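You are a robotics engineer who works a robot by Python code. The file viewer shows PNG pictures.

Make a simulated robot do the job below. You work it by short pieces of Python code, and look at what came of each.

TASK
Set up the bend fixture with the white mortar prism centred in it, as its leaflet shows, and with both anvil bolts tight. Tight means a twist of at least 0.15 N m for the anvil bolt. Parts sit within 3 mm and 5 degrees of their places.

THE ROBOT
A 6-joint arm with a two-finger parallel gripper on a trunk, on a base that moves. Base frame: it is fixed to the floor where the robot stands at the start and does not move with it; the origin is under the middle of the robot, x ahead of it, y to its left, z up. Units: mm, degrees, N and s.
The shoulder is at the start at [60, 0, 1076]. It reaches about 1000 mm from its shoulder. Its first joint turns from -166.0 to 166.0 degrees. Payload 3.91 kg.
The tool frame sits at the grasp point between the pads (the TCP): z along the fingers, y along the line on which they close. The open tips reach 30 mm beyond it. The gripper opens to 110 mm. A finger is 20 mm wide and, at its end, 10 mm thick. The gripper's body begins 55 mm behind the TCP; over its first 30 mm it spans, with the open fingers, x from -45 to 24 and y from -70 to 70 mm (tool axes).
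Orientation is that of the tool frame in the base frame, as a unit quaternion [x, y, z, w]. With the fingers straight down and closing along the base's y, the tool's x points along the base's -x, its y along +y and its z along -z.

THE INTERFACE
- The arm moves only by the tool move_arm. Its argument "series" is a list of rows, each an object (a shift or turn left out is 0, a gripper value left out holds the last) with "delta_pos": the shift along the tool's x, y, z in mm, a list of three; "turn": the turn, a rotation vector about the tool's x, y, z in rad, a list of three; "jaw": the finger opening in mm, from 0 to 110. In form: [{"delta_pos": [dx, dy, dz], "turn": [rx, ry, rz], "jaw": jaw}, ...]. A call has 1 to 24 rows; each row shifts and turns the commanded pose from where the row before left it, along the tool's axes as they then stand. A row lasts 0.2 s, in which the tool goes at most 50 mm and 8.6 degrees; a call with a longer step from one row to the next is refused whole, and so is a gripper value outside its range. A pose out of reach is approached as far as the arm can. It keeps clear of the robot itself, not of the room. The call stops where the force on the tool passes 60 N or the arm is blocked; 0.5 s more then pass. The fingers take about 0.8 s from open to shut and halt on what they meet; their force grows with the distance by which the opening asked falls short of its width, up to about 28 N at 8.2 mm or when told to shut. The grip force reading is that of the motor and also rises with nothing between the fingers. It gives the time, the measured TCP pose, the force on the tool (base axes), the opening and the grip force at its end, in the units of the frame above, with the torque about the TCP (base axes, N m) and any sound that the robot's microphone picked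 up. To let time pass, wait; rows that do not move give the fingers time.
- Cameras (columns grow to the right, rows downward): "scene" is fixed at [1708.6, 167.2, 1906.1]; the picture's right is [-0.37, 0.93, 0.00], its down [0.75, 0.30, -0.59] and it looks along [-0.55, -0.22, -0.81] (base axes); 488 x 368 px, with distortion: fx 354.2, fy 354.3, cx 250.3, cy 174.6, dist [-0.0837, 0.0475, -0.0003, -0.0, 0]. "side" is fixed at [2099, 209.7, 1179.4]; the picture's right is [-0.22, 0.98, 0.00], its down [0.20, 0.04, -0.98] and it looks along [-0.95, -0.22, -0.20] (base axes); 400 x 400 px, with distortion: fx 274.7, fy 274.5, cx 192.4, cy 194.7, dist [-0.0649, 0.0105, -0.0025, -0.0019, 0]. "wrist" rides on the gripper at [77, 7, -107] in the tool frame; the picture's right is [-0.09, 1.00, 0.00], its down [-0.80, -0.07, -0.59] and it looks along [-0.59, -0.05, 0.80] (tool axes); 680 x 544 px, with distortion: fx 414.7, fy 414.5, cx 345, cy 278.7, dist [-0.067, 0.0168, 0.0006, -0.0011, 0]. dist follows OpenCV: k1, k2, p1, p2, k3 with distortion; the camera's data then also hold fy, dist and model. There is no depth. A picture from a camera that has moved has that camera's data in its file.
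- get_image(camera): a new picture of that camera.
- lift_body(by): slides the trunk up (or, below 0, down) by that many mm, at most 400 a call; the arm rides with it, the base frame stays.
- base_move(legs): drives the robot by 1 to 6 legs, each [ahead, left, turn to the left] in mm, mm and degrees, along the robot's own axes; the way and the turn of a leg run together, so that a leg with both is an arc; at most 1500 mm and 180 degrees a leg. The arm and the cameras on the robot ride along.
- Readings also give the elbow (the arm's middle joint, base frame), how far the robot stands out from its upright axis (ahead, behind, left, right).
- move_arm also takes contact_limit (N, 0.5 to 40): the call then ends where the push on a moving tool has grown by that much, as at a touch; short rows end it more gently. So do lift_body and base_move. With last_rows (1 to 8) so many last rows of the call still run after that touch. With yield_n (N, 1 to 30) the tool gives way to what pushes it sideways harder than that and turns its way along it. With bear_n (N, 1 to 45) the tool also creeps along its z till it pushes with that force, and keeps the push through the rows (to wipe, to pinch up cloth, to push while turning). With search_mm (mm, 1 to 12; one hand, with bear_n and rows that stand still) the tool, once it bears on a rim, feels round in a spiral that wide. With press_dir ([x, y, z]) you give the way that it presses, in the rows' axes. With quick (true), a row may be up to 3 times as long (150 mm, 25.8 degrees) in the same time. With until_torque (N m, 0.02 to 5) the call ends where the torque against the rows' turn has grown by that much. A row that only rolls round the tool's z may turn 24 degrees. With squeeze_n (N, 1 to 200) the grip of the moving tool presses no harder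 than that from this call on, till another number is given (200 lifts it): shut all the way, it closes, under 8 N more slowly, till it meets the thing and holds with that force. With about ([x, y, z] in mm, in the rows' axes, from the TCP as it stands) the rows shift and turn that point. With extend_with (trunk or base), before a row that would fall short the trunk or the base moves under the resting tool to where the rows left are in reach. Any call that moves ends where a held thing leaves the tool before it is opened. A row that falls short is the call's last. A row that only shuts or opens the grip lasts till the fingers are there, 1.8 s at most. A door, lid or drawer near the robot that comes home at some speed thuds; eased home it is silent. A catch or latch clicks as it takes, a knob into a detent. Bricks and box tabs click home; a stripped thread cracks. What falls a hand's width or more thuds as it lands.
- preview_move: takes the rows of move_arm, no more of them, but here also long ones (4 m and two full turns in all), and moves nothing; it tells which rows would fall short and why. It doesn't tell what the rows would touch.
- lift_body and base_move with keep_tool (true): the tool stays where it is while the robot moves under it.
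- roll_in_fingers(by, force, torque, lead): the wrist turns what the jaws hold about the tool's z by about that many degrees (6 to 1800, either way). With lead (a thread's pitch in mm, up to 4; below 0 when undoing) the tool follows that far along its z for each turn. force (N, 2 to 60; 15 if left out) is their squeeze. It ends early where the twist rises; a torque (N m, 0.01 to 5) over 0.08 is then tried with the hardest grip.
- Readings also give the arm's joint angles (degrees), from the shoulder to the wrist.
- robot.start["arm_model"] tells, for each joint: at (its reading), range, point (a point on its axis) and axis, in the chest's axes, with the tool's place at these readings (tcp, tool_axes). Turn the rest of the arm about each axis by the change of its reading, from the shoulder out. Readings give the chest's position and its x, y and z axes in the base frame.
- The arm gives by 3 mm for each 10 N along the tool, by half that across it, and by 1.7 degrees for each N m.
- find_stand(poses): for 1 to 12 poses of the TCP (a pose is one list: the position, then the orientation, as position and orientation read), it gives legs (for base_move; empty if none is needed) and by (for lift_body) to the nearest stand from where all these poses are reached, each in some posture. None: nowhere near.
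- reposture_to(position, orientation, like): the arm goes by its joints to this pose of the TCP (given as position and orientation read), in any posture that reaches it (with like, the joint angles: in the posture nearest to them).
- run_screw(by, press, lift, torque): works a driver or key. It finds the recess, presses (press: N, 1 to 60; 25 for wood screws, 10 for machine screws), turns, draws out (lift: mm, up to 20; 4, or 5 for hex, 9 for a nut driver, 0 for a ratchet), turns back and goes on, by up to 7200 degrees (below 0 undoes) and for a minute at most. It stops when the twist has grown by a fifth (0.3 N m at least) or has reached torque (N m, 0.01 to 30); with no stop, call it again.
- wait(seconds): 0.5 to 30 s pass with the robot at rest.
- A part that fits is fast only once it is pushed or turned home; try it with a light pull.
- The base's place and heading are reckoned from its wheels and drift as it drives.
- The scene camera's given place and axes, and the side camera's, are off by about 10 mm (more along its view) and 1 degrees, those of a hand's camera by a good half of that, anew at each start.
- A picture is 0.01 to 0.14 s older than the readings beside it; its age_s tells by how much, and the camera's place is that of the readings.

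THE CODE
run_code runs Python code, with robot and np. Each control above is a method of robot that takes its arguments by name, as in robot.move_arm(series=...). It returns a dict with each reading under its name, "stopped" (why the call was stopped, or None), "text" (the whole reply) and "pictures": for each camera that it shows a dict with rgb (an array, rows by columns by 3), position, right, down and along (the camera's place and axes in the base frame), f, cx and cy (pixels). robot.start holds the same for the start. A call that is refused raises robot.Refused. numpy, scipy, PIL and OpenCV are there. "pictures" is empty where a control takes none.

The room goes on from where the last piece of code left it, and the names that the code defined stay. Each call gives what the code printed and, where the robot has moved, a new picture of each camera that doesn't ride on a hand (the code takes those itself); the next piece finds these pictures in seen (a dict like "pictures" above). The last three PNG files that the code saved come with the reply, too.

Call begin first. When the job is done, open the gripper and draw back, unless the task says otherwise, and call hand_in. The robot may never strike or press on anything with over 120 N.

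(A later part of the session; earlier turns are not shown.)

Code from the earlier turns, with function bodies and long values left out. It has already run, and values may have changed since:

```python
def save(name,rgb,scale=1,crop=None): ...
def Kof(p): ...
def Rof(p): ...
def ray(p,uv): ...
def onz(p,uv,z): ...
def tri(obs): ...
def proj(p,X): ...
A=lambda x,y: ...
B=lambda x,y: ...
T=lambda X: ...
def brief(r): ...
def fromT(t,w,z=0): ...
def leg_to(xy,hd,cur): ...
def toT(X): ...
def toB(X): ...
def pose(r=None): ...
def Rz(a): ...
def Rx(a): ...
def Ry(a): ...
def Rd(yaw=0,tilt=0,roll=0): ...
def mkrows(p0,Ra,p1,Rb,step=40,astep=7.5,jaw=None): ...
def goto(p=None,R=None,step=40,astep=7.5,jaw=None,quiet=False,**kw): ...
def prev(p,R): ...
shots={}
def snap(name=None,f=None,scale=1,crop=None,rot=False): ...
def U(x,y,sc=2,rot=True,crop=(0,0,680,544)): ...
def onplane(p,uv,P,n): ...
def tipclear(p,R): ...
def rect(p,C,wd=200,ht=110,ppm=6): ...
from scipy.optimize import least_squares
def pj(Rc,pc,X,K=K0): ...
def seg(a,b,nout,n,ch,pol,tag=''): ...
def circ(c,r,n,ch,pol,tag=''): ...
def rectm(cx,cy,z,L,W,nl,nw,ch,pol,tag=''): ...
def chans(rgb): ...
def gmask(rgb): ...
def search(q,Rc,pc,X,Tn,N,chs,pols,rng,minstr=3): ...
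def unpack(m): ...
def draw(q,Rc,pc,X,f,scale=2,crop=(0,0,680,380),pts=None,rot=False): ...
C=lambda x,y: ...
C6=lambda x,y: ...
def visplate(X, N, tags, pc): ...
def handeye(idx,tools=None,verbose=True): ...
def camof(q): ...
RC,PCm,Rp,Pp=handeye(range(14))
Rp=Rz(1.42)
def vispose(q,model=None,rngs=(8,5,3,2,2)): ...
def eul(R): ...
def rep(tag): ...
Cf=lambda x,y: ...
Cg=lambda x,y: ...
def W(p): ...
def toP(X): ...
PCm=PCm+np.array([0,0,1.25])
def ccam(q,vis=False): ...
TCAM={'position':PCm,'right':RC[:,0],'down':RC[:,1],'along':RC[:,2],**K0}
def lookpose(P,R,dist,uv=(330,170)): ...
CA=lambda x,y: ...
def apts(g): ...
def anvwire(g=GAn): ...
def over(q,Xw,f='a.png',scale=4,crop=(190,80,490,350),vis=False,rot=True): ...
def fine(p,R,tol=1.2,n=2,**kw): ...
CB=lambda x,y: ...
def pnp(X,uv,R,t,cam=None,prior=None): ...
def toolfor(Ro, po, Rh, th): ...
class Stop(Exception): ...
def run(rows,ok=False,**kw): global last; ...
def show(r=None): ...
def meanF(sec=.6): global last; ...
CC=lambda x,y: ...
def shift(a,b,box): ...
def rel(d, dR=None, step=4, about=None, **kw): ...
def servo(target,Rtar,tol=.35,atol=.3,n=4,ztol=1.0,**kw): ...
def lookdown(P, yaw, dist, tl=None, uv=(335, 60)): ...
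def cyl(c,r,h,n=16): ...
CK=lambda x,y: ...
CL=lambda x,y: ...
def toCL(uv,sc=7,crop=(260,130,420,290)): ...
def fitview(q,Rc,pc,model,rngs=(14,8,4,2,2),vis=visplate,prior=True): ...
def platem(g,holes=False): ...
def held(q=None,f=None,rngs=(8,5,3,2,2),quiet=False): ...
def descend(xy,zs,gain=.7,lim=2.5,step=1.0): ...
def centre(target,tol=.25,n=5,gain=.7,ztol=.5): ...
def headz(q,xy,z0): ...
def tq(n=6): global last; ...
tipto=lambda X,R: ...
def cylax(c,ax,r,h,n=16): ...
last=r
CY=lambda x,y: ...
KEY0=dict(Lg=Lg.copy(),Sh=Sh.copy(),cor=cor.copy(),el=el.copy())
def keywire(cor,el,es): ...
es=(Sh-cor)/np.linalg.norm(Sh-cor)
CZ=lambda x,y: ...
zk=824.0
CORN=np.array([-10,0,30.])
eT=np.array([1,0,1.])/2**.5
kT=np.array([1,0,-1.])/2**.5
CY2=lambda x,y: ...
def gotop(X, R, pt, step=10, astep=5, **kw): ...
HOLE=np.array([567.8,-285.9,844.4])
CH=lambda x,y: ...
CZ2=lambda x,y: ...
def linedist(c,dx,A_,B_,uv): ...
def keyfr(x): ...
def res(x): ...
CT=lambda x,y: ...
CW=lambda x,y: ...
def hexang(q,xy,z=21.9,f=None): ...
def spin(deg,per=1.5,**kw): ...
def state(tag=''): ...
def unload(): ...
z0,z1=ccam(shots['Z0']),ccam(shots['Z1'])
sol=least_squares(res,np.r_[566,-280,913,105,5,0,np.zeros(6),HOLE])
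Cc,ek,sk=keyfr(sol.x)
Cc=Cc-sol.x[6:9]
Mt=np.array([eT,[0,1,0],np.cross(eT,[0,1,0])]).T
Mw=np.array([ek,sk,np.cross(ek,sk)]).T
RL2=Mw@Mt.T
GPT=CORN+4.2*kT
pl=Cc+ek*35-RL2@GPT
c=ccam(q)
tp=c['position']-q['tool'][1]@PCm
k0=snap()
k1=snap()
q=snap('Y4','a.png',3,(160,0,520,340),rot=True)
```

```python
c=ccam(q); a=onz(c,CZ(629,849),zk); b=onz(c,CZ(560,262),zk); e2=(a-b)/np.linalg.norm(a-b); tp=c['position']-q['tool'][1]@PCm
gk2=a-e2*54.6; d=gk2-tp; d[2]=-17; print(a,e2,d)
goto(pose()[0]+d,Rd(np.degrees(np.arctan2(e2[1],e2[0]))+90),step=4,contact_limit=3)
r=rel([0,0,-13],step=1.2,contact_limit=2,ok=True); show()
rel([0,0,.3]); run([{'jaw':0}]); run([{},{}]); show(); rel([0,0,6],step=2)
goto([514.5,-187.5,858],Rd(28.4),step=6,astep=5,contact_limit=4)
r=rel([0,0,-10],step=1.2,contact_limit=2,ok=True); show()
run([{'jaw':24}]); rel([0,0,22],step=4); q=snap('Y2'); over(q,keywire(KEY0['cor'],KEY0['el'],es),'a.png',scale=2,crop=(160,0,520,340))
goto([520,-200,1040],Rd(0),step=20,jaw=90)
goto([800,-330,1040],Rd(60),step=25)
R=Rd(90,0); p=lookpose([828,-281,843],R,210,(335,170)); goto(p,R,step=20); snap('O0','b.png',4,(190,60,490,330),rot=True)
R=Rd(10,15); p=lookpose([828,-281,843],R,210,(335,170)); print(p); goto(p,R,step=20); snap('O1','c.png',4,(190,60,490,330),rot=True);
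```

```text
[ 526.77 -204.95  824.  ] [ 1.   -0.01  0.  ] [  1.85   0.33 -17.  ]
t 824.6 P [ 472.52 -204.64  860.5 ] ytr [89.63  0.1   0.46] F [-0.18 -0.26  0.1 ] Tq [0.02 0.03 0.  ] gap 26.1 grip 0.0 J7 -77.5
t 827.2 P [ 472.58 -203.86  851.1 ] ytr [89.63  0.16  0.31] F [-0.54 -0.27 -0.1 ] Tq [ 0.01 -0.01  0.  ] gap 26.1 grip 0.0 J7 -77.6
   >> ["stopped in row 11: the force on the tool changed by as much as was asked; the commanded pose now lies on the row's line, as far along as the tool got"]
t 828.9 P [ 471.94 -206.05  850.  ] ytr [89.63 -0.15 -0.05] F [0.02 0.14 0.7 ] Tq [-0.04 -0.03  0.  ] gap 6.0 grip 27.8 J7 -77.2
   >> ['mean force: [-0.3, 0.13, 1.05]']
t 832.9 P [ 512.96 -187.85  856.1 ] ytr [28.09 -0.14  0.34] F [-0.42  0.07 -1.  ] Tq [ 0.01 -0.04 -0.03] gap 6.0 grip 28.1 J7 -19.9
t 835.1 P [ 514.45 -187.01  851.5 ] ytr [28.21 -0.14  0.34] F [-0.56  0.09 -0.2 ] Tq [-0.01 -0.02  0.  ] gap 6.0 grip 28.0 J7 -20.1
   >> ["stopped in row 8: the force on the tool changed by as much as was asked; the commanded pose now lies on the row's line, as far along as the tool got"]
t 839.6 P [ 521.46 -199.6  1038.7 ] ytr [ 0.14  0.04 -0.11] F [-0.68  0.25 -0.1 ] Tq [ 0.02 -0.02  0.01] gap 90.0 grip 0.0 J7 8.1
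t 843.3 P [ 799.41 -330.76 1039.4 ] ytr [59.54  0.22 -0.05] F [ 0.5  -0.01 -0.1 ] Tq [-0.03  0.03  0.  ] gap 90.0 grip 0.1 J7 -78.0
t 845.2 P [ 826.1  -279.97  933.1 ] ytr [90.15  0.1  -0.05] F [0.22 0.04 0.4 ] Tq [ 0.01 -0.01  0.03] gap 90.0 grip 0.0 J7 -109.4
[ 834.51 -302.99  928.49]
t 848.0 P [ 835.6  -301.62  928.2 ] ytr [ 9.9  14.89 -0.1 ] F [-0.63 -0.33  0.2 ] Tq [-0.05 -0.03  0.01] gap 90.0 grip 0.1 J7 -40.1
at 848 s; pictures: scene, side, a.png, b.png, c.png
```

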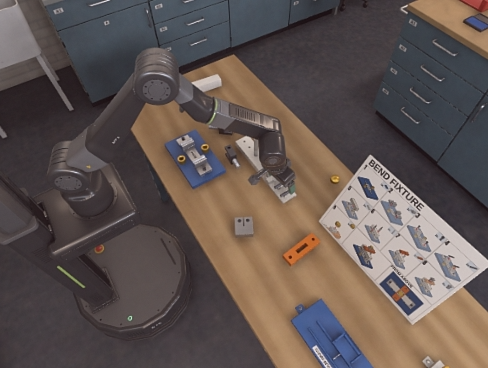

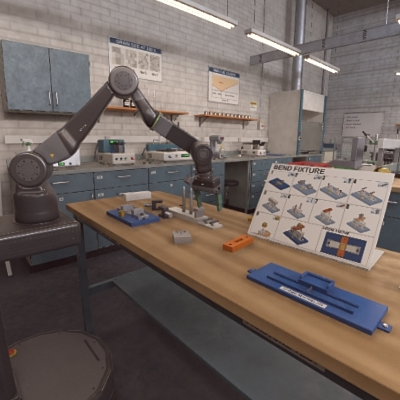

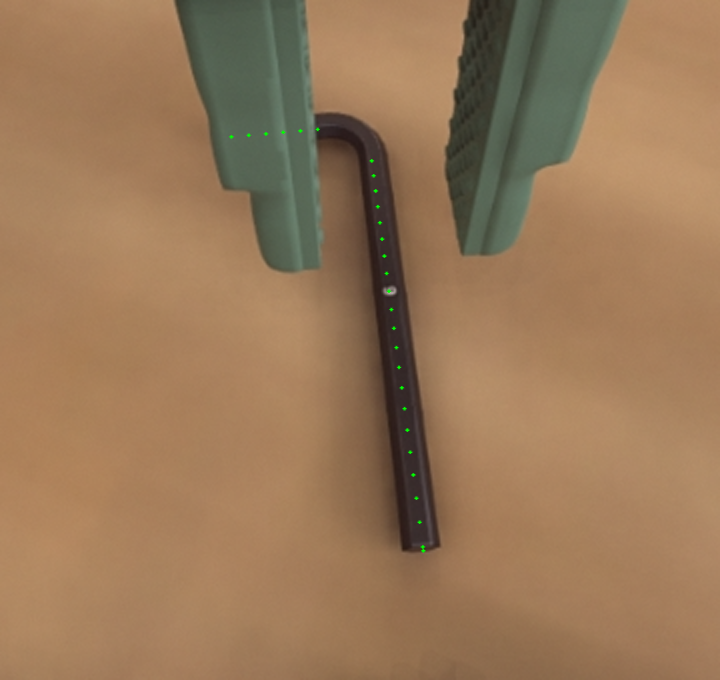

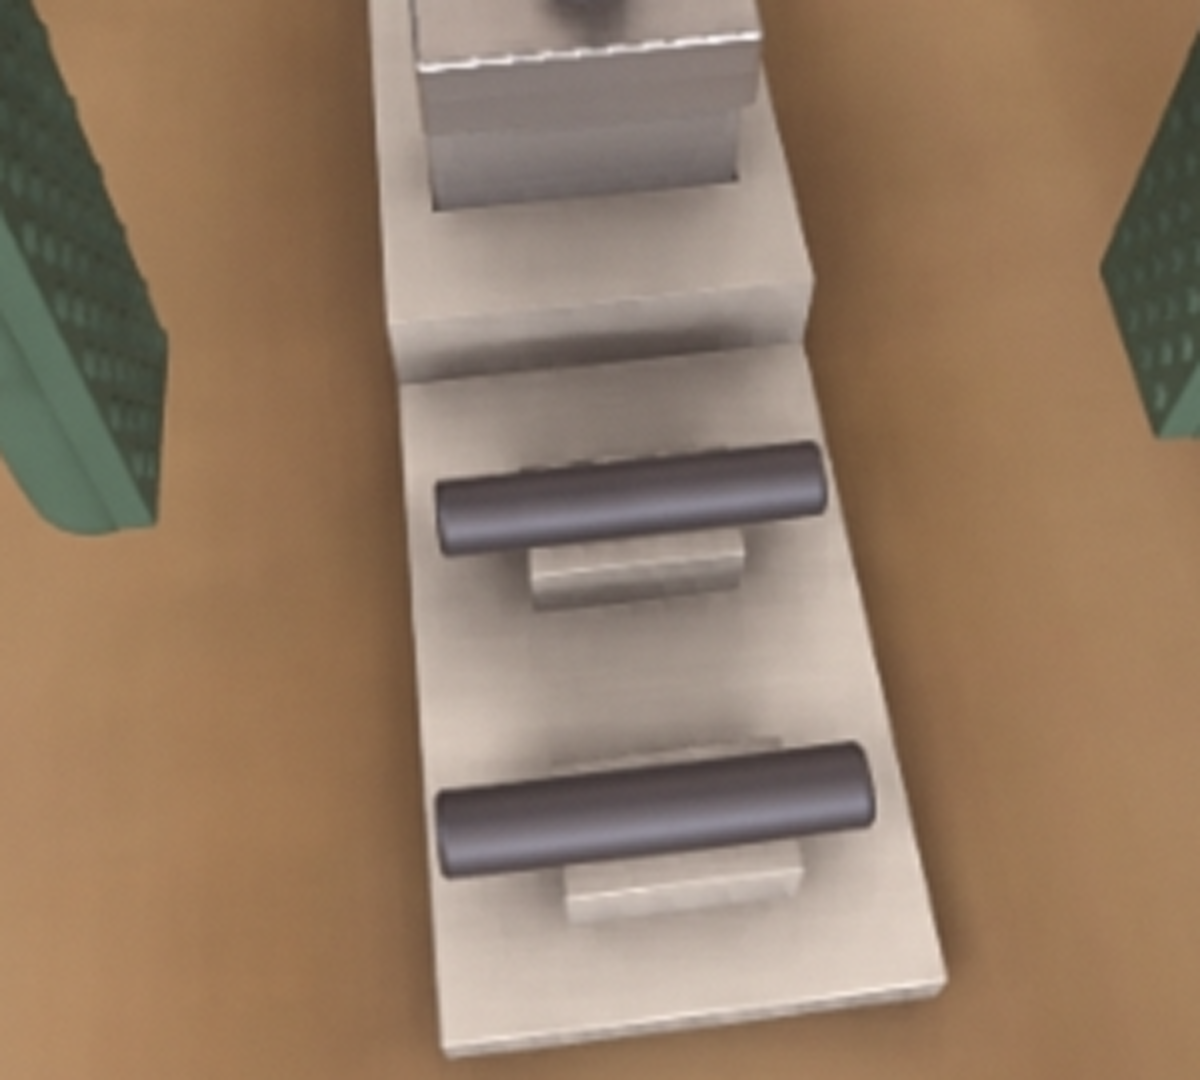

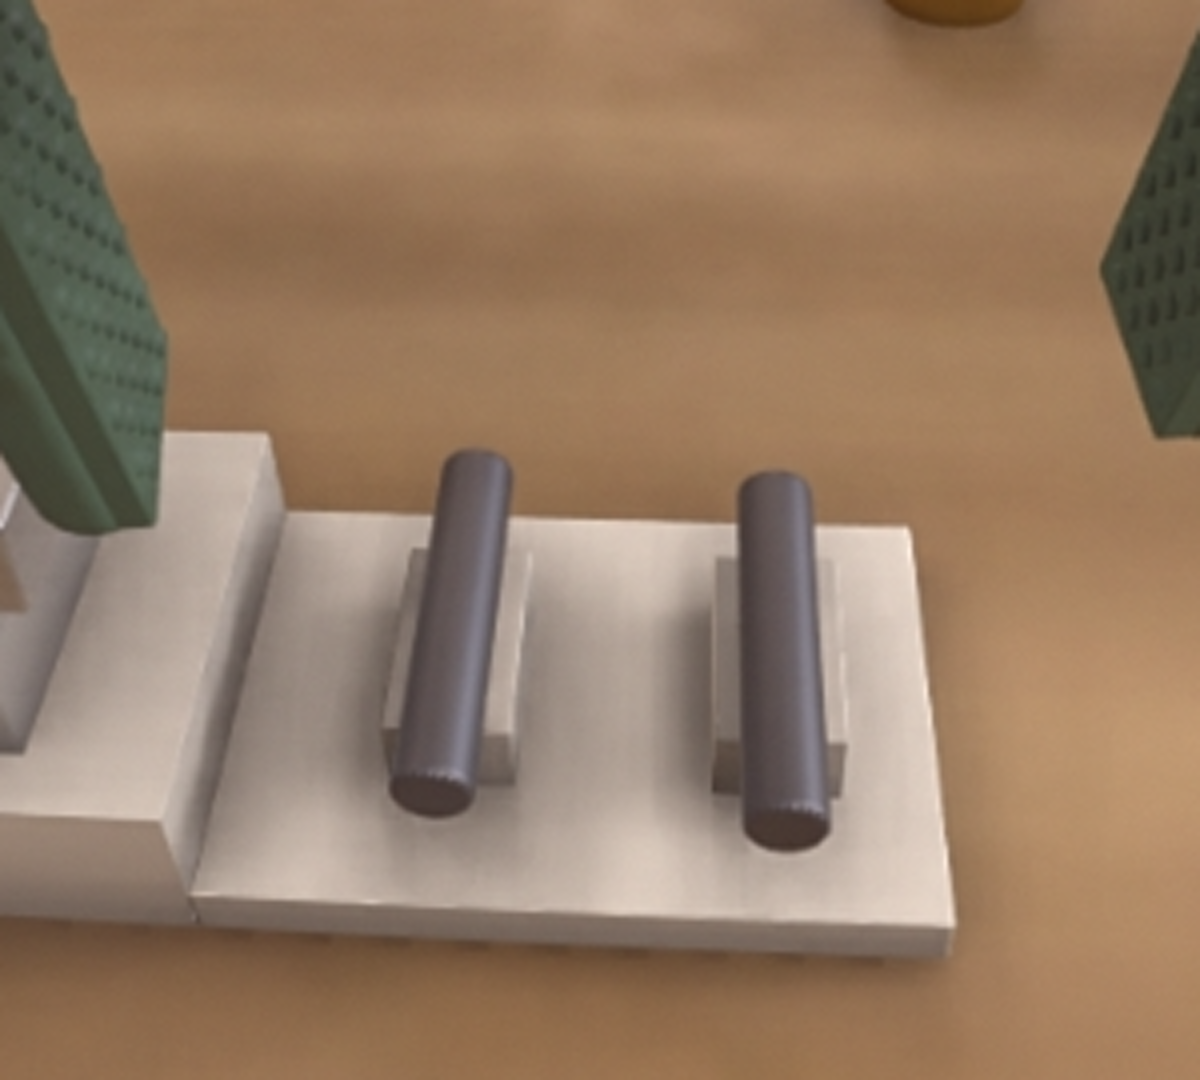

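```python
CO=lambda x,y:U(x,y,4,True,(190,60,490,330))
o0,o1=ccam(shots['O0']),ccam(shots['O1'])
RO={}
for n,a,b in [('r1n',(441,519),(432,792)),('r1f',(822,477),(477,474)),('r2n',(443,834),(786,826)),('r2f',(868,784),(774,495))]:
    X,e=tri([(o0,CO(*a)),(o1,CO(*b))]); RO[n]=X; print(n,X,np.round(e,2))
for k in '12':
    d=RO['r%sf'%k]-RO['r%sn'%k]; print(np.linalg.norm(d),np.degrees(np.arctan2(d[1],d[0])),(RO['r%sf'%k]+RO['r%sn'%k])/2)
print(np.linalg.norm(onz(o1,CO(743,826),843)-onz(o1,CO(830,826),843)))
```

```text
r1n [ 809.12 -303.83  845.04] [1.09 1.09]
r1f [ 807.23 -253.94  843.11] [1.43 1.43]
r2n [ 848.74 -305.37  844.8 ] [0.98 0.98]
r2f [ 847.4  -255.48  842.99] [1.31 1.31]
49.95623166266722 92.17873069388706 [ 808.17 -278.89  844.07]
49.94118159390496 91.53405280037782 [ 848.07 -280.43  843.89]
9.614905372354592
at 848 s; pictures: none, as the robot has not moved
```

```python
RR=Rd(91.8); rc=np.array([808.2,-279.2,844.])
def rollwire(c,ax=(0,1,0)): return cylax(c,ax,5,[-25,25],12)
goto([815,-285,945],RR,step=15,jaw=64); goto(rc+[0,0,45],RR,step=8,contact_limit=3)
q=snap('O2'); over(q,rollwire(rc,Rz(1.8)@[0,1,0]),scale=5,crop=(220,110,460,290));
```

```text
t 850.8 P [ 813.93 -285.32  944.2 ] ytr [91.84 -0.26  0.01] F [ 0.57 -0.45  0.2 ] Tq [-0.01 -0.02 -0.02] gap 64.2 grip 0.0 J7 -110.0
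t 853.4 P [ 807.1  -278.78  889.5 ] ytr [91.68 -0.26  0.01] F [ 0.26 -0.18  0.8 ] Tq [ 0.01 -0.04 -0.02] gap 64.2 grip 0.1 J7 -109.1
at 853 s; pictures: scene, side, a.png
```

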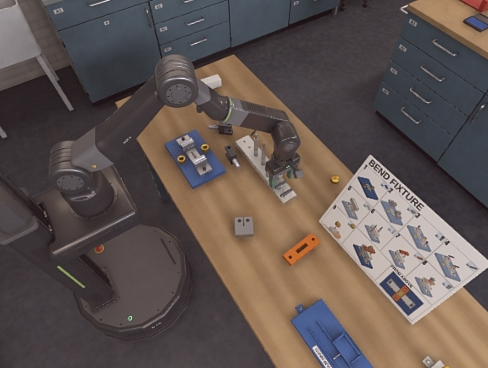

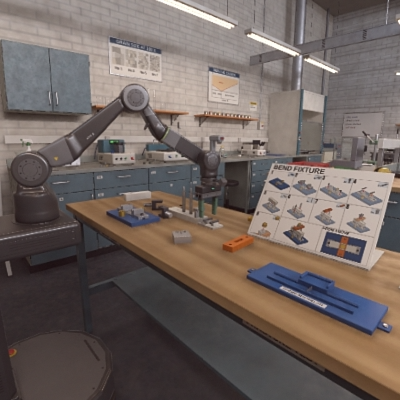

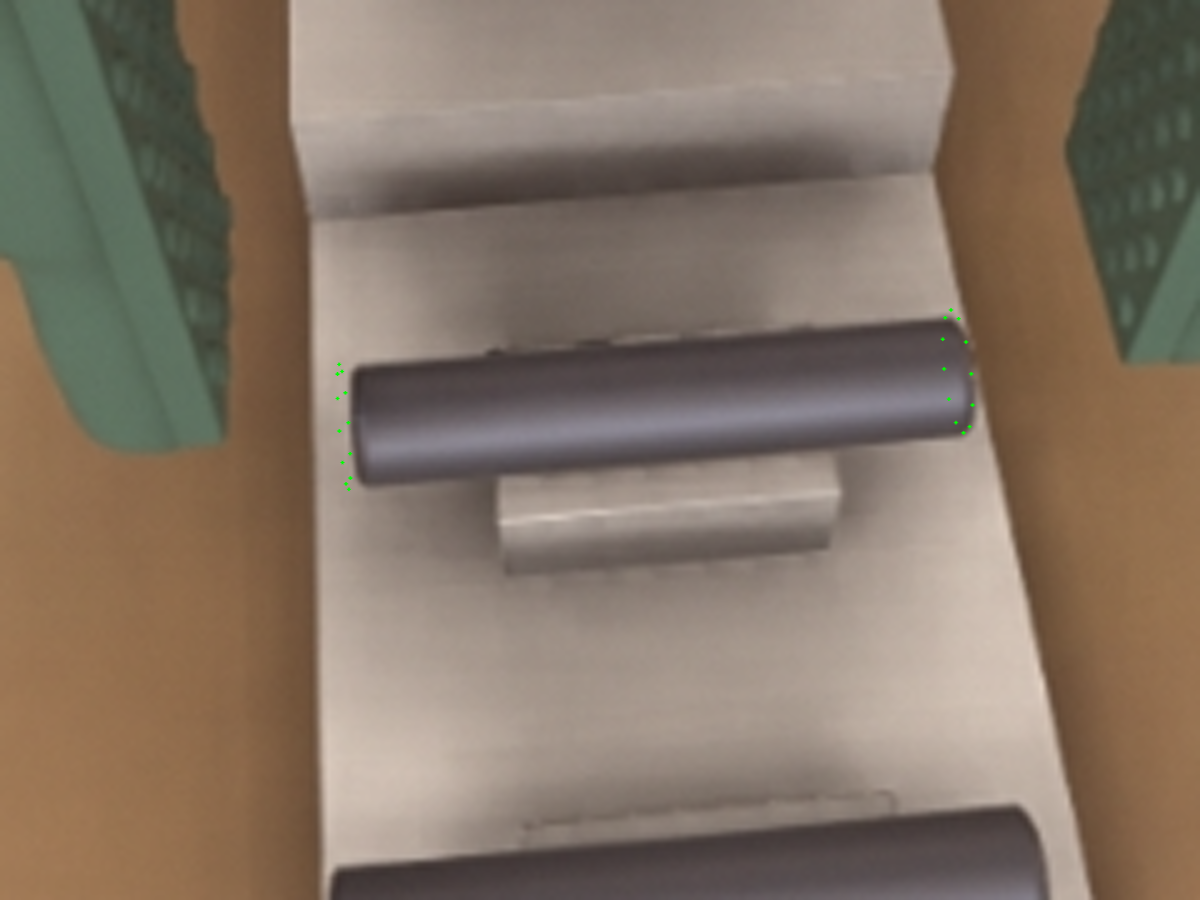

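```python
c=ccam(q); tp=c['position']-q['tool'][1]@PCm
goto(pose()[0]+rc+[0,.5,27.2]-tp,RR,step=4,contact_limit=3)
run([{'jaw':0}]); run([{},{}]); show(); k0=snap()
rel([0,0,12],step=3,contact_limit=5); print(meanF(1)); k1=snap('O3'); show()
draw(k1,RC,PCm,rollwire([0,0,27.5]),'a.png',5,(220,150,460,290),rot=True);
```

```text
t 854.8 P [ 809.96 -278.81  871.3 ] ytr [91.74  0.25 -0.26] F [ 0.34 -0.13  0.  ] Tq [ 0.01 -0.02 -0.01] gap 64.2 grip 0.0 J7 -109.8
t 856.4 P [ 809.96 -278.81  871.6 ] ytr [91.68  0.36 -0.06] F [ 1.33 -0.64  0.6 ] Tq [ 0.04 -0.05  0.  ] gap 49.0 grip 28.3 J7 -109.8
   >> ['mean force: [0.55, 0.91, 0.18]']
[ 0.02 -0.11 -0.21]
t 858.6 P [ 810.44 -278.96  883.5 ] ytr [91.68  0.41  0.04] F [-0.21  0.46 -0.9 ] Tq [-0.01  0.01  0.  ] gap 49.0 grip 28.1 J7 -109.9
   >> ['mean force: [0.1, -0.05, -0.21]']
at 859 s; pictures: scene, side, a.png
```

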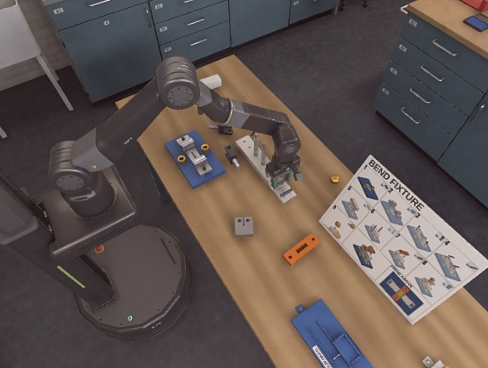

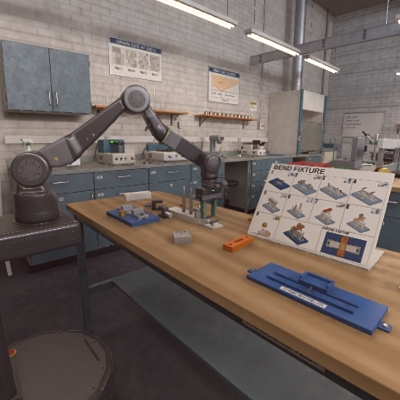

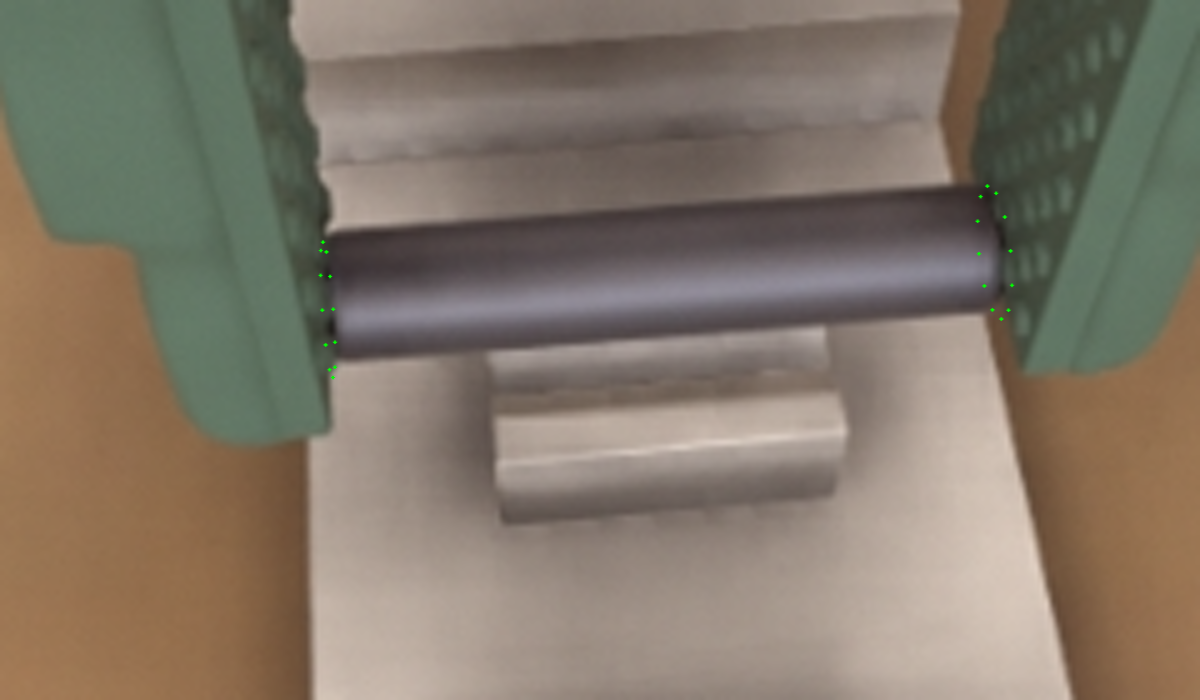

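```python
CR=lambda x,y:U(x,y,5,True,(220,150,460,290))
zr=27.8; a=onplane(TCAM,CR(333,297),np.array([0,0,zr]),np.array([0,0,1.])); b=onplane(TCAM,CR(995,245),np.array([0,0,zr]),np.array([0,0,1.])); print(a,b)
th=(a+b)/2; th[1]=0; Rh=np.eye(3); Rro=Rp@Rd(90)
goto([812,-330,935],None,step=12); gotop([790,-420,905],Rro,th,step=15); gotop(W([-50,0,62]),Rro,th,step=18); held()
rel([0,0,-16],step=5,contact_limit=3)
q,po,Ro=centre([-49.8,.3,41],tol=.35,n=3,ztol=1)
q,po,Ro=descend([-49.8,.3],[38,34],lim=2,step=.7)
over(q,np.r_[rollwire(W([-49.8,.3,36.07]),Rp[:,1])],scale=5,crop=(220,150,460,290),vis=True);
```

```text
[-1.18 24.59 27.8 ] [ -0.76 -25.3   27.8 ]
t 860.5 P [ 811.22 -330.36  936.  ] ytr [91.68  0.46 -0.11] F [-0.16 -0.12 -0.9 ] Tq [ 0.04 -0.01  0.  ] gap 49.0 grip 27.8 J7 -111.5
t 862.3 P [ 790.06 -418.99  930.4 ] ytr [91.68  0.16  0.3 ] F [-0.55  0.59 -1.2 ] Tq [ 0.03  0.02 -0.01] gap 49.0 grip 27.8 J7 -112.2
t 867.1 P [ 482.31 -490.09  930.6 ] ytr [91.68 -0.36 -0.2 ] F [ 0.91  0.28 -0.5 ] Tq [ 0.01 -0.01  0.02] gap 49.0 grip 28.3 J7 -71.1
  held at [-48.44  -2.36  61.24] tool [90.3  -0.31 -0.2 ] n 112 res 0.09 F [ 0.91  0.28 -0.5 ]
  held at [-46.46  -0.88  45.22] tool [90.29 -0.33 -0.14] n 115 res 0.09 F [-0.32  0.27  0.6 ]
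  held at [-49.89   0.67  41.83] tool [90.32 -0.33 -0.18] n 113 res 0.10 F [-0.42  0.07 -0.5 ]
  held at [-49.75   0.34  41.22] tool [90.29 -0.33 -0.15] n 112 res 0.08 F [-0.32  0.27 -0.3 ]
  held at [-49.75   0.33  41.22] tool [90.29 -0.33 -0.16] n 112 res 0.08 F [-0.32  0.27 -0.3 ]
  held at [-50.36   0.24  37.97] tool [90.3  -0.35 -0.16] n 109 res 0.10 F [ 0.17 -0.74  0.1 ]
touch: stopped in row 4: the force on the tool changed by as much a
F [ 1.   -0.14  0.73]
  held at [-50.36  -0.21  37.77] tool [90.24 -0.39 -0.19] n 109 res 0.09 F [ 1.21 -0.48  0.3 ]
at 873 s; pictures: scene, side, a.png
```

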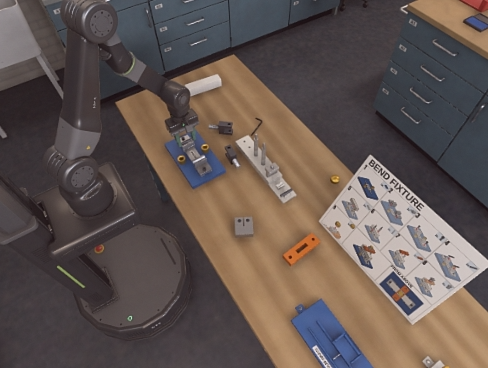

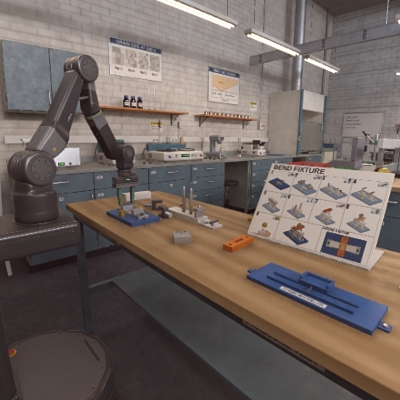

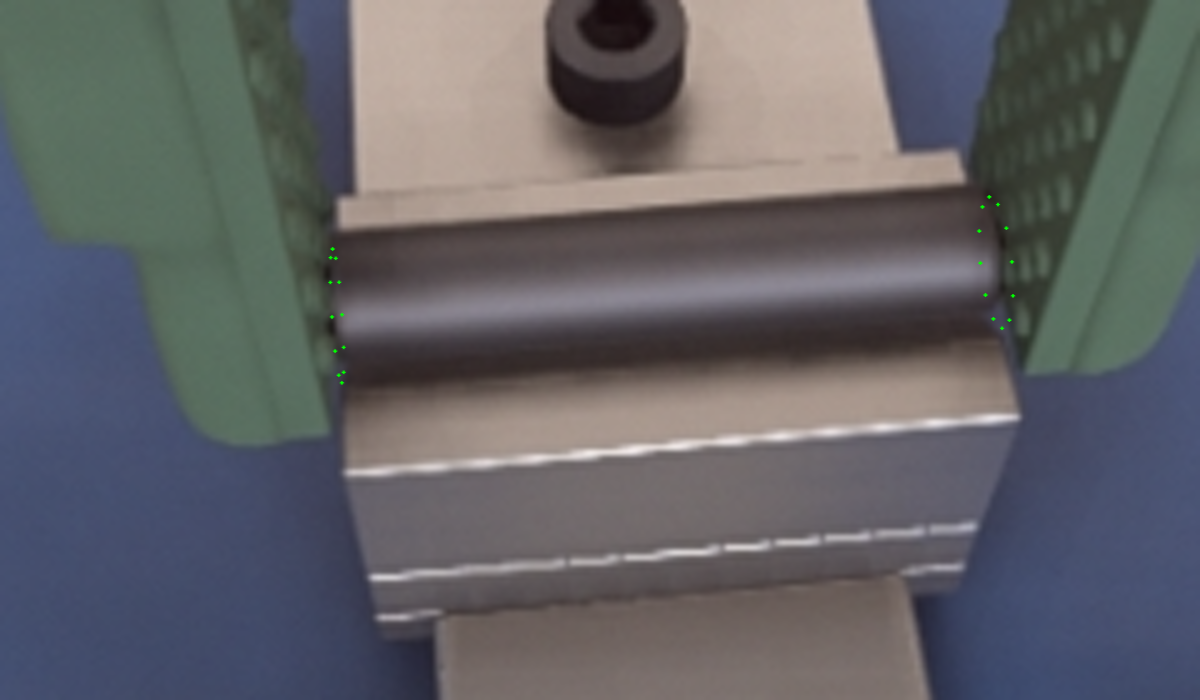

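```python
r=rel([.8,.2,-1.2],step=.5,contact_limit=2.5,ok=True); print(meanF()); held()
run([{'jaw':54}]); run([{'jaw':64}]); rel([0,0,35],step=6)
q,po,Ro=held(); over(q,np.r_[rollwire(W([-49.8,.3,36.07]),Rp[:,1])],scale=5,crop=(220,90,460,290),vis=True)
rc=np.array([848.1,-280.2,843.5])
goto(W([-50,0,110]),None,step=15,quiet=True); goto([800,-420,960],RR,step=25); goto(rc+[0,0,90],RR,step=25); goto(rc+[0,0,45],RR,step=8,contact_limit=3)
q=snap('O2'); over(q,rollwire(rc,Rz(1.8)@[0,1,0]),'b.png',scale=5,crop=(220,110,460,290));
```

```text
[-0.1   0.07  0.64]
  held at [-49.39   0.85  36.83] tool [90.32 -0.32 -0.29] n 109 res 0.09 F [0.44 1.43 1.1 ]
  held at [-50.04  -0.25  71.31] tool [90.14 -0.37 -0.19] n 112 res 0.09 F [-0.01  0.36 -0.8 ]
t 882.1 P [ 800.95 -418.52  959.4 ] ytr [91.58  0.21  0.15] F [-0.36 -0.01 -0.5 ] Tq [-0.01 -0.04 -0.01] gap 63.7 grip 0.0 J7 -113.4
t 883.7 P [ 846.79 -280.06  932.9 ] ytr [92.19  0.    0.  ] F [-0.38 -0.15  0.6 ] Tq [-0.01 -0.01  0.02] gap 63.7 grip 0.2 J7 -113.1
t 885.9 P [ 847.22 -281.35  890.5 ] ytr [91.68  0.15  0.05] F [ 0.09 -0.3   0.4 ] Tq [-0.01 -0.02 -0.05] gap 63.7 grip 0.0 J7 -112.8
at 886 s; pictures: scene, side, a.png, b.png
```

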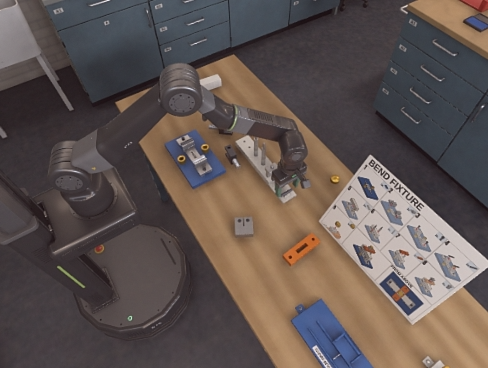

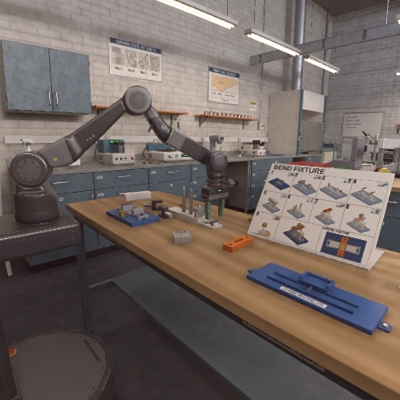

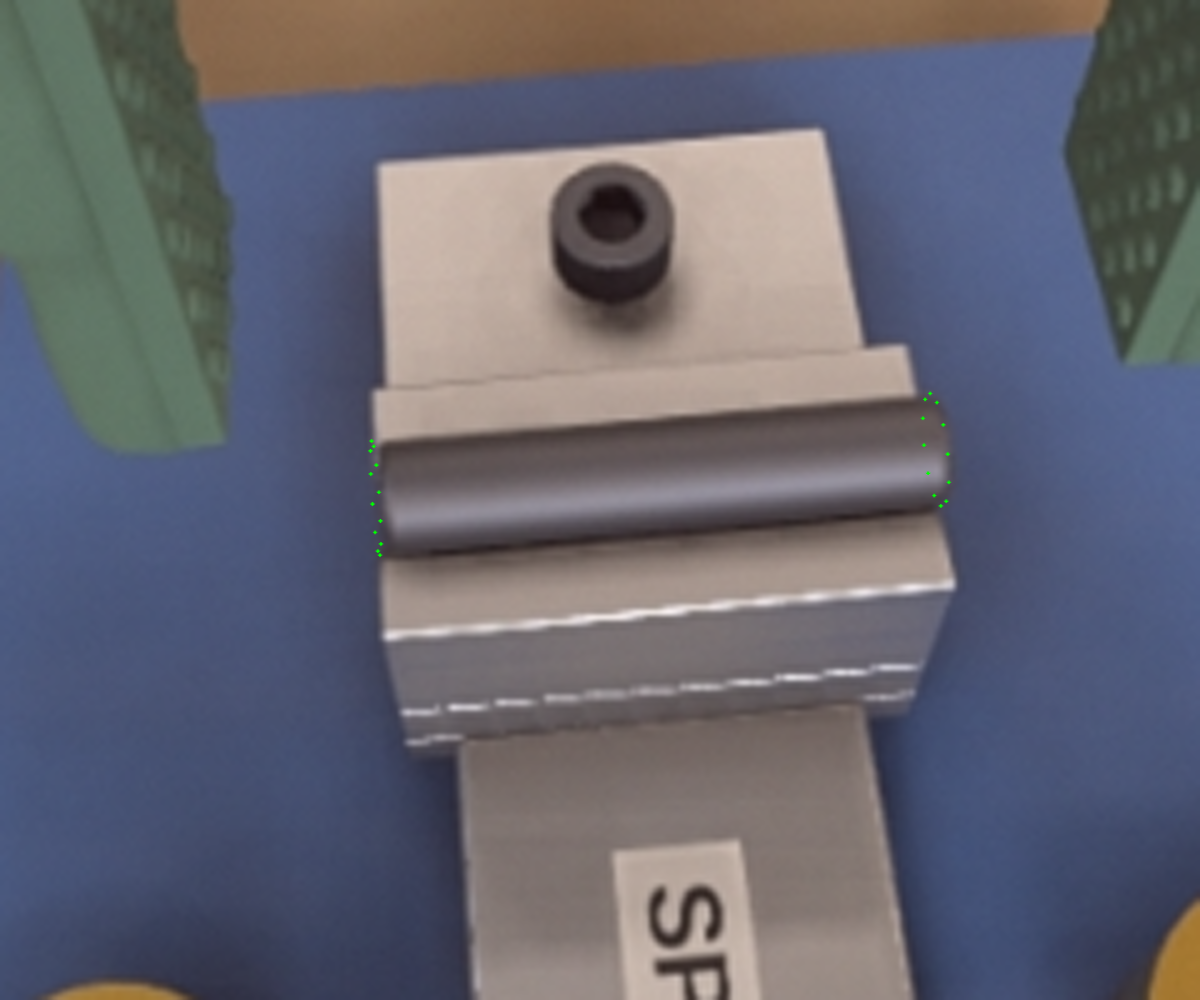

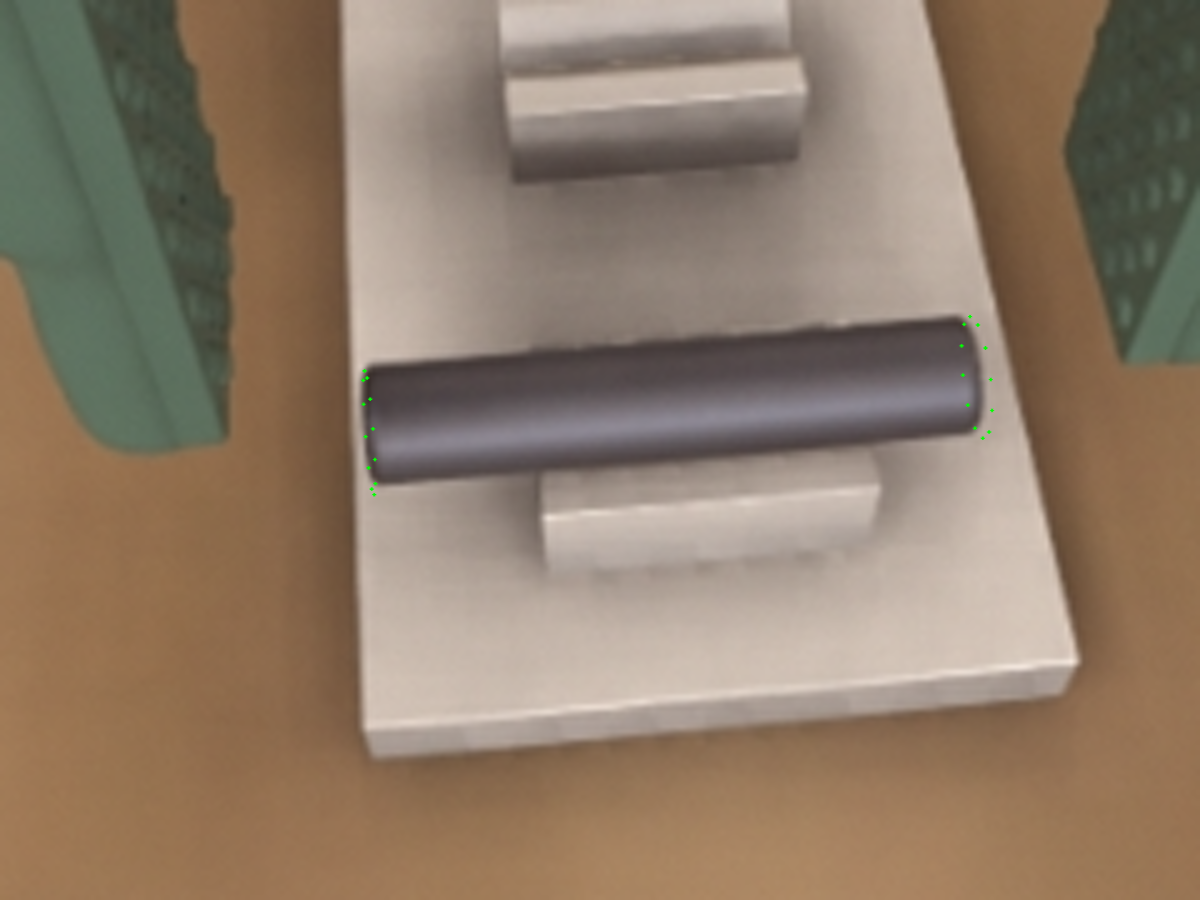

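```python
c=ccam(q); tp=c['position']-q['tool'][1]@PCm
goto(pose()[0]+rc+[-.7,-.4,27.3]-tp,RR,step=4,contact_limit=3)
run([{'jaw':0}]); run([{},{}]); show()
rel([0,0,12],step=3,contact_limit=5); print(meanF(1)); k1=snap('O3'); show()
draw(k1,RC,PCm,rollwire([0,0,27.5]),'a.png',5,(220,150,460,290),rot=True);
```

```text
t 887.2 P [ 847.63 -279.7   868.8 ] ytr [91.68  0.15  0.05] F [ 0.2 -0.1 -0.5] Tq [-0.    0.02  0.01] gap 63.7 grip 0.0 J7 -112.7
t 889.0 P [ 848.11 -279.85  868.9 ] ytr [91.68 -0.26  0.01] F [0.52 0.13 0.2 ] Tq [-0.   -0.05  0.  ] gap 48.6 grip 28.3 J7 -112.5
   >> ['mean force: [0.08, 0.55, 0.36]']
[ 0.14  0.03 -0.25]
t 891.2 P [ 848.9 -279.4  881.8] ytr [91.68 -0.26  0.01] F [ 0.09 -0.3  -1.2 ] Tq [-0.01 -0.01 -0.02] gap 48.6 grip 28.2 J7 -112.5
   >> ['mean force: [0.06, 0.13, -0.25]']
at 891 s; pictures: scene, side, a.png
```

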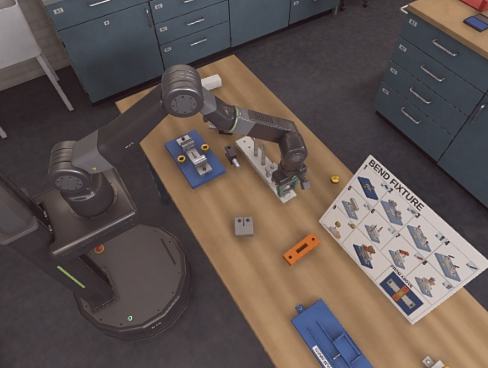

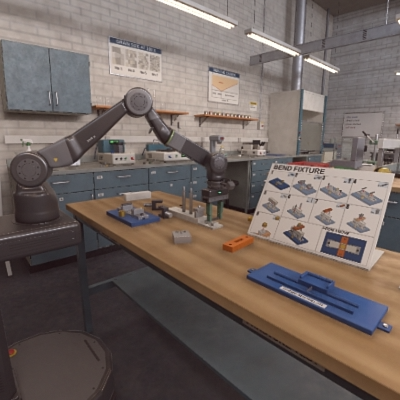

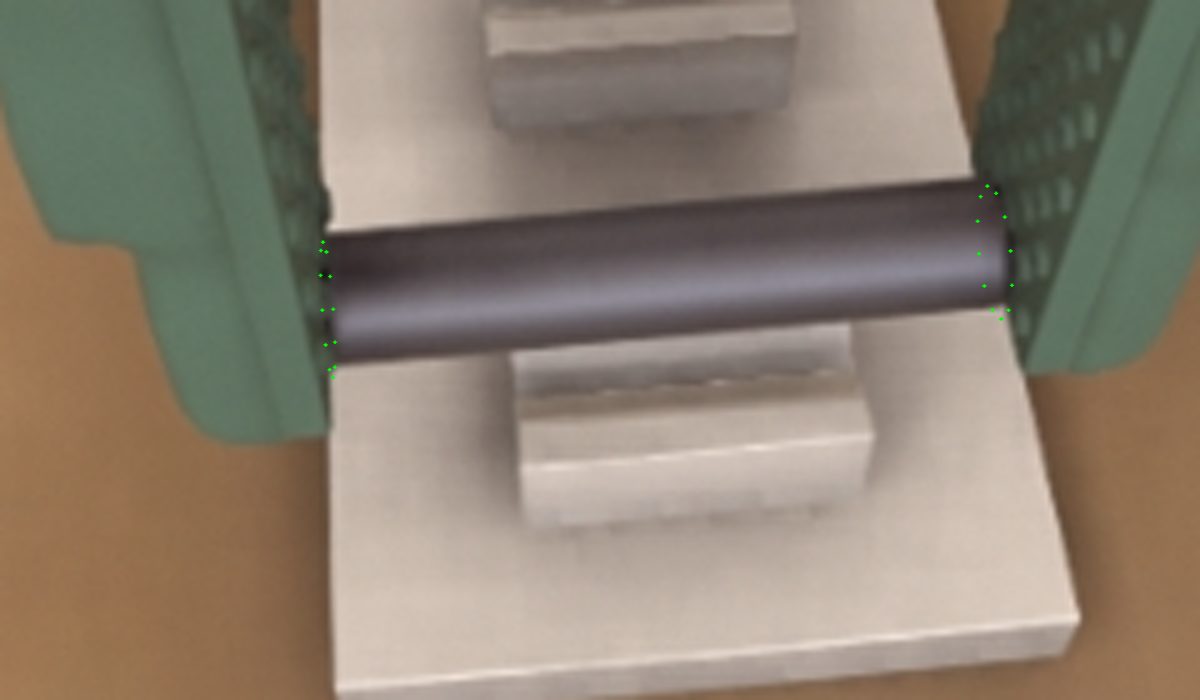

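```python
zr=26.5; a=onplane(TCAM,CR(330,299),np.array([0,0,zr]),np.array([0,0,1.])); b=onplane(TCAM,CR(1000,241),np.array([0,0,zr]),np.array([0,0,1.])); print(a,b)
th=(a+b)/2; th[1]=0
goto([845,-330,935],None,step=12); gotop([790,-420,905],Rro,th,step=15); gotop(W([50,0,62]),Rro,th,step=18); held()
rel([0,0,-16],step=5,contact_limit=3)
q,po,Ro=centre([49.8,.2,41],tol=.35,n=3,ztol=1)
q,po,Ro=descend([49.8,.2],[38.5,34],lim=2,step=.7)
over(q,np.r_[rollwire(W([49.8,.2,36.07]),Rp[:,1])],scale=5,crop=(220,150,460,290),vis=True);
```

```text
[-0.27 24.7  26.5 ] [ -0.31 -25.38  26.5 ]
t 893.0 P [ 844.86 -330.46  935.9 ] ytr [91.68 -0.26  0.01] F [-0.36 -0.01 -0.8 ] Tq [0.01 0.02 0.  ] gap 48.6 grip 27.8 J7 -113.9
t 895.1 P [ 790.46 -418.7   931.5 ] ytr [91.68 -0.26  0.01] F [-0.49 -0.35 -0.2 ] Tq [ 0.02  0.   -0.05] gap 48.6 grip 28.2 J7 -111.8
t 898.6 P [ 578.78 -485.58  929.7 ] ytr [91.17  0.1  -0.05] F [-0.01 -0.5  -0.1 ] Tq [ 0.04 -0.01  0.  ] gap 48.6 grip 28.2 J7 -86.0
  held at [49.26 -0.95 62.89] tool [89.74  0.12 -0.09] n 42 res 0.05 F [-0.01 -0.5  -0.1 ]
  held at [49.79 -0.22 46.14] tool [89.78  0.11 -0.05] n 42 res 0.05 F [-0.23 -0.54  0.  ]
  held at [49.98 -0.7  41.4 ] tool [89.76  0.17 -0.18] n 41 res 0.04 F [ 0.5  -0.01 -0.6 ]
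  held at [49.5  -0.22 41.53] tool [89.81  0.11 -0.05] n 41 res 0.06 F [-0.46 -0.21  0.3 ]
  held at [50.07  0.2  41.18] tool [89.78  0.11 -0.09] n 43 res 0.05 F [-0.62  0.17  0.2 ]
  held at [50.12  0.2  41.2 ] tool [89.79  0.12 -0.08] n 43 res 0.06 F [-0.62  0.17  0.2 ]
  held at [50.09  0.7  38.57] tool [89.8   0.2  -0.17] n 49 res 0.06 F [-0.14  0.02 -2.1 ]
touch: stopped in row 4: the force on the tool changed by as much a
F [-0.02 -0.01  0.95]
  held at [49.79  1.06 37.59] tool [89.76  0.16 -0.09] n 49 res 0.06 F [-0.73  0.33  1.6 ]
at 905 s; pictures: scene, side, a.png
```

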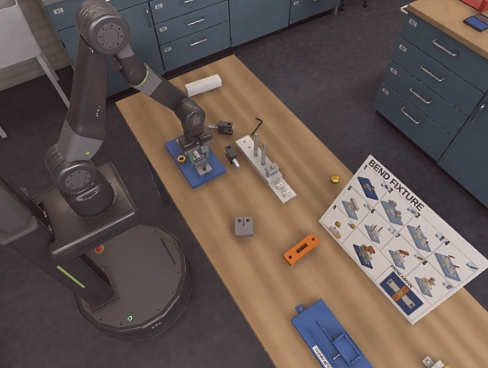

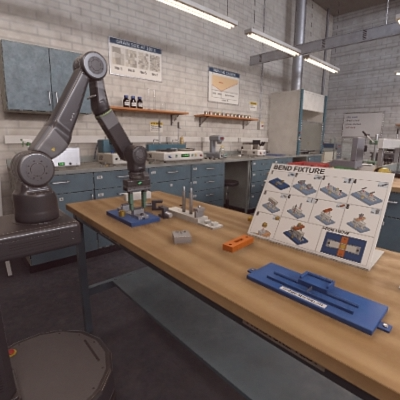

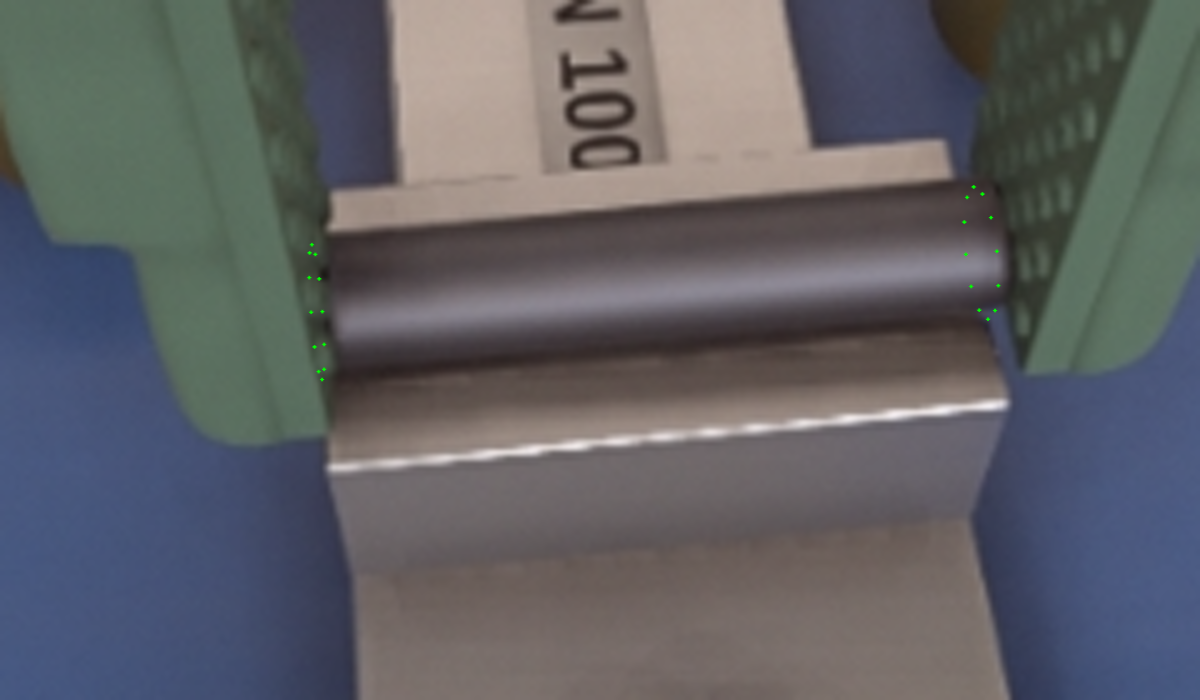

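```python
rel([0,-.8,0],step=.4); held()
run([{'jaw':53}]); run([{'jaw':64}]); rel([0,0,35],step=6)
q,po,Ro=held(); over(q,np.r_[rollwire(W([49.8,.2,36.07]),Rp[:,1])],scale=5,crop=(220,90,460,290),vis=True)
goto(W([50,0,140]),None,step=15,quiet=True,jaw=100)
PRc=np.array([172,-260,862.])
R=Rd(10,5); p=lookpose(PRc,R,290,(335,160)); goto(p,R,step=30); snap('P0','b.png',3,(140,0,540,345),rot=True)
R=Rd(85,10); p=lookpose(PRc,R,290,(335,120)); goto(p,R,step=30); snap('P1','c.png',3,(100,0,580,345),rot=True);
```

```text
held at [49.91 -0.36 37.88] tool [89.77  0.25 -0.22] n 46 res 0.06 F [ 0.38  0.15 -0.5 ]
  held at [49.71 -0.52 71.16] tool [89.74  0.14 -0.08] n 54 res 0.04 F [ 0.56 -0.09 -0.6 ]
t 913.6 P [ 178.88 -296.76 1027.6 ] ytr [9.72 5.12 0.25] F [-0.27 -0.32  0.3 ] Tq [ 0.01 -0.02  0.  ] gap 99.9 grip 0.0 J7 29.6
t 916.3 P [ 201.71 -260.25 1030.5 ] ytr [85.26  9.96 -0.03] F [-0.16 -0.12  0.  ] Tq [0.04 0.02 0.01] gap 99.9 grip 0.1 J7 -54.3
at 916 s; pictures: scene, side, a.png, b.png, c.png
```

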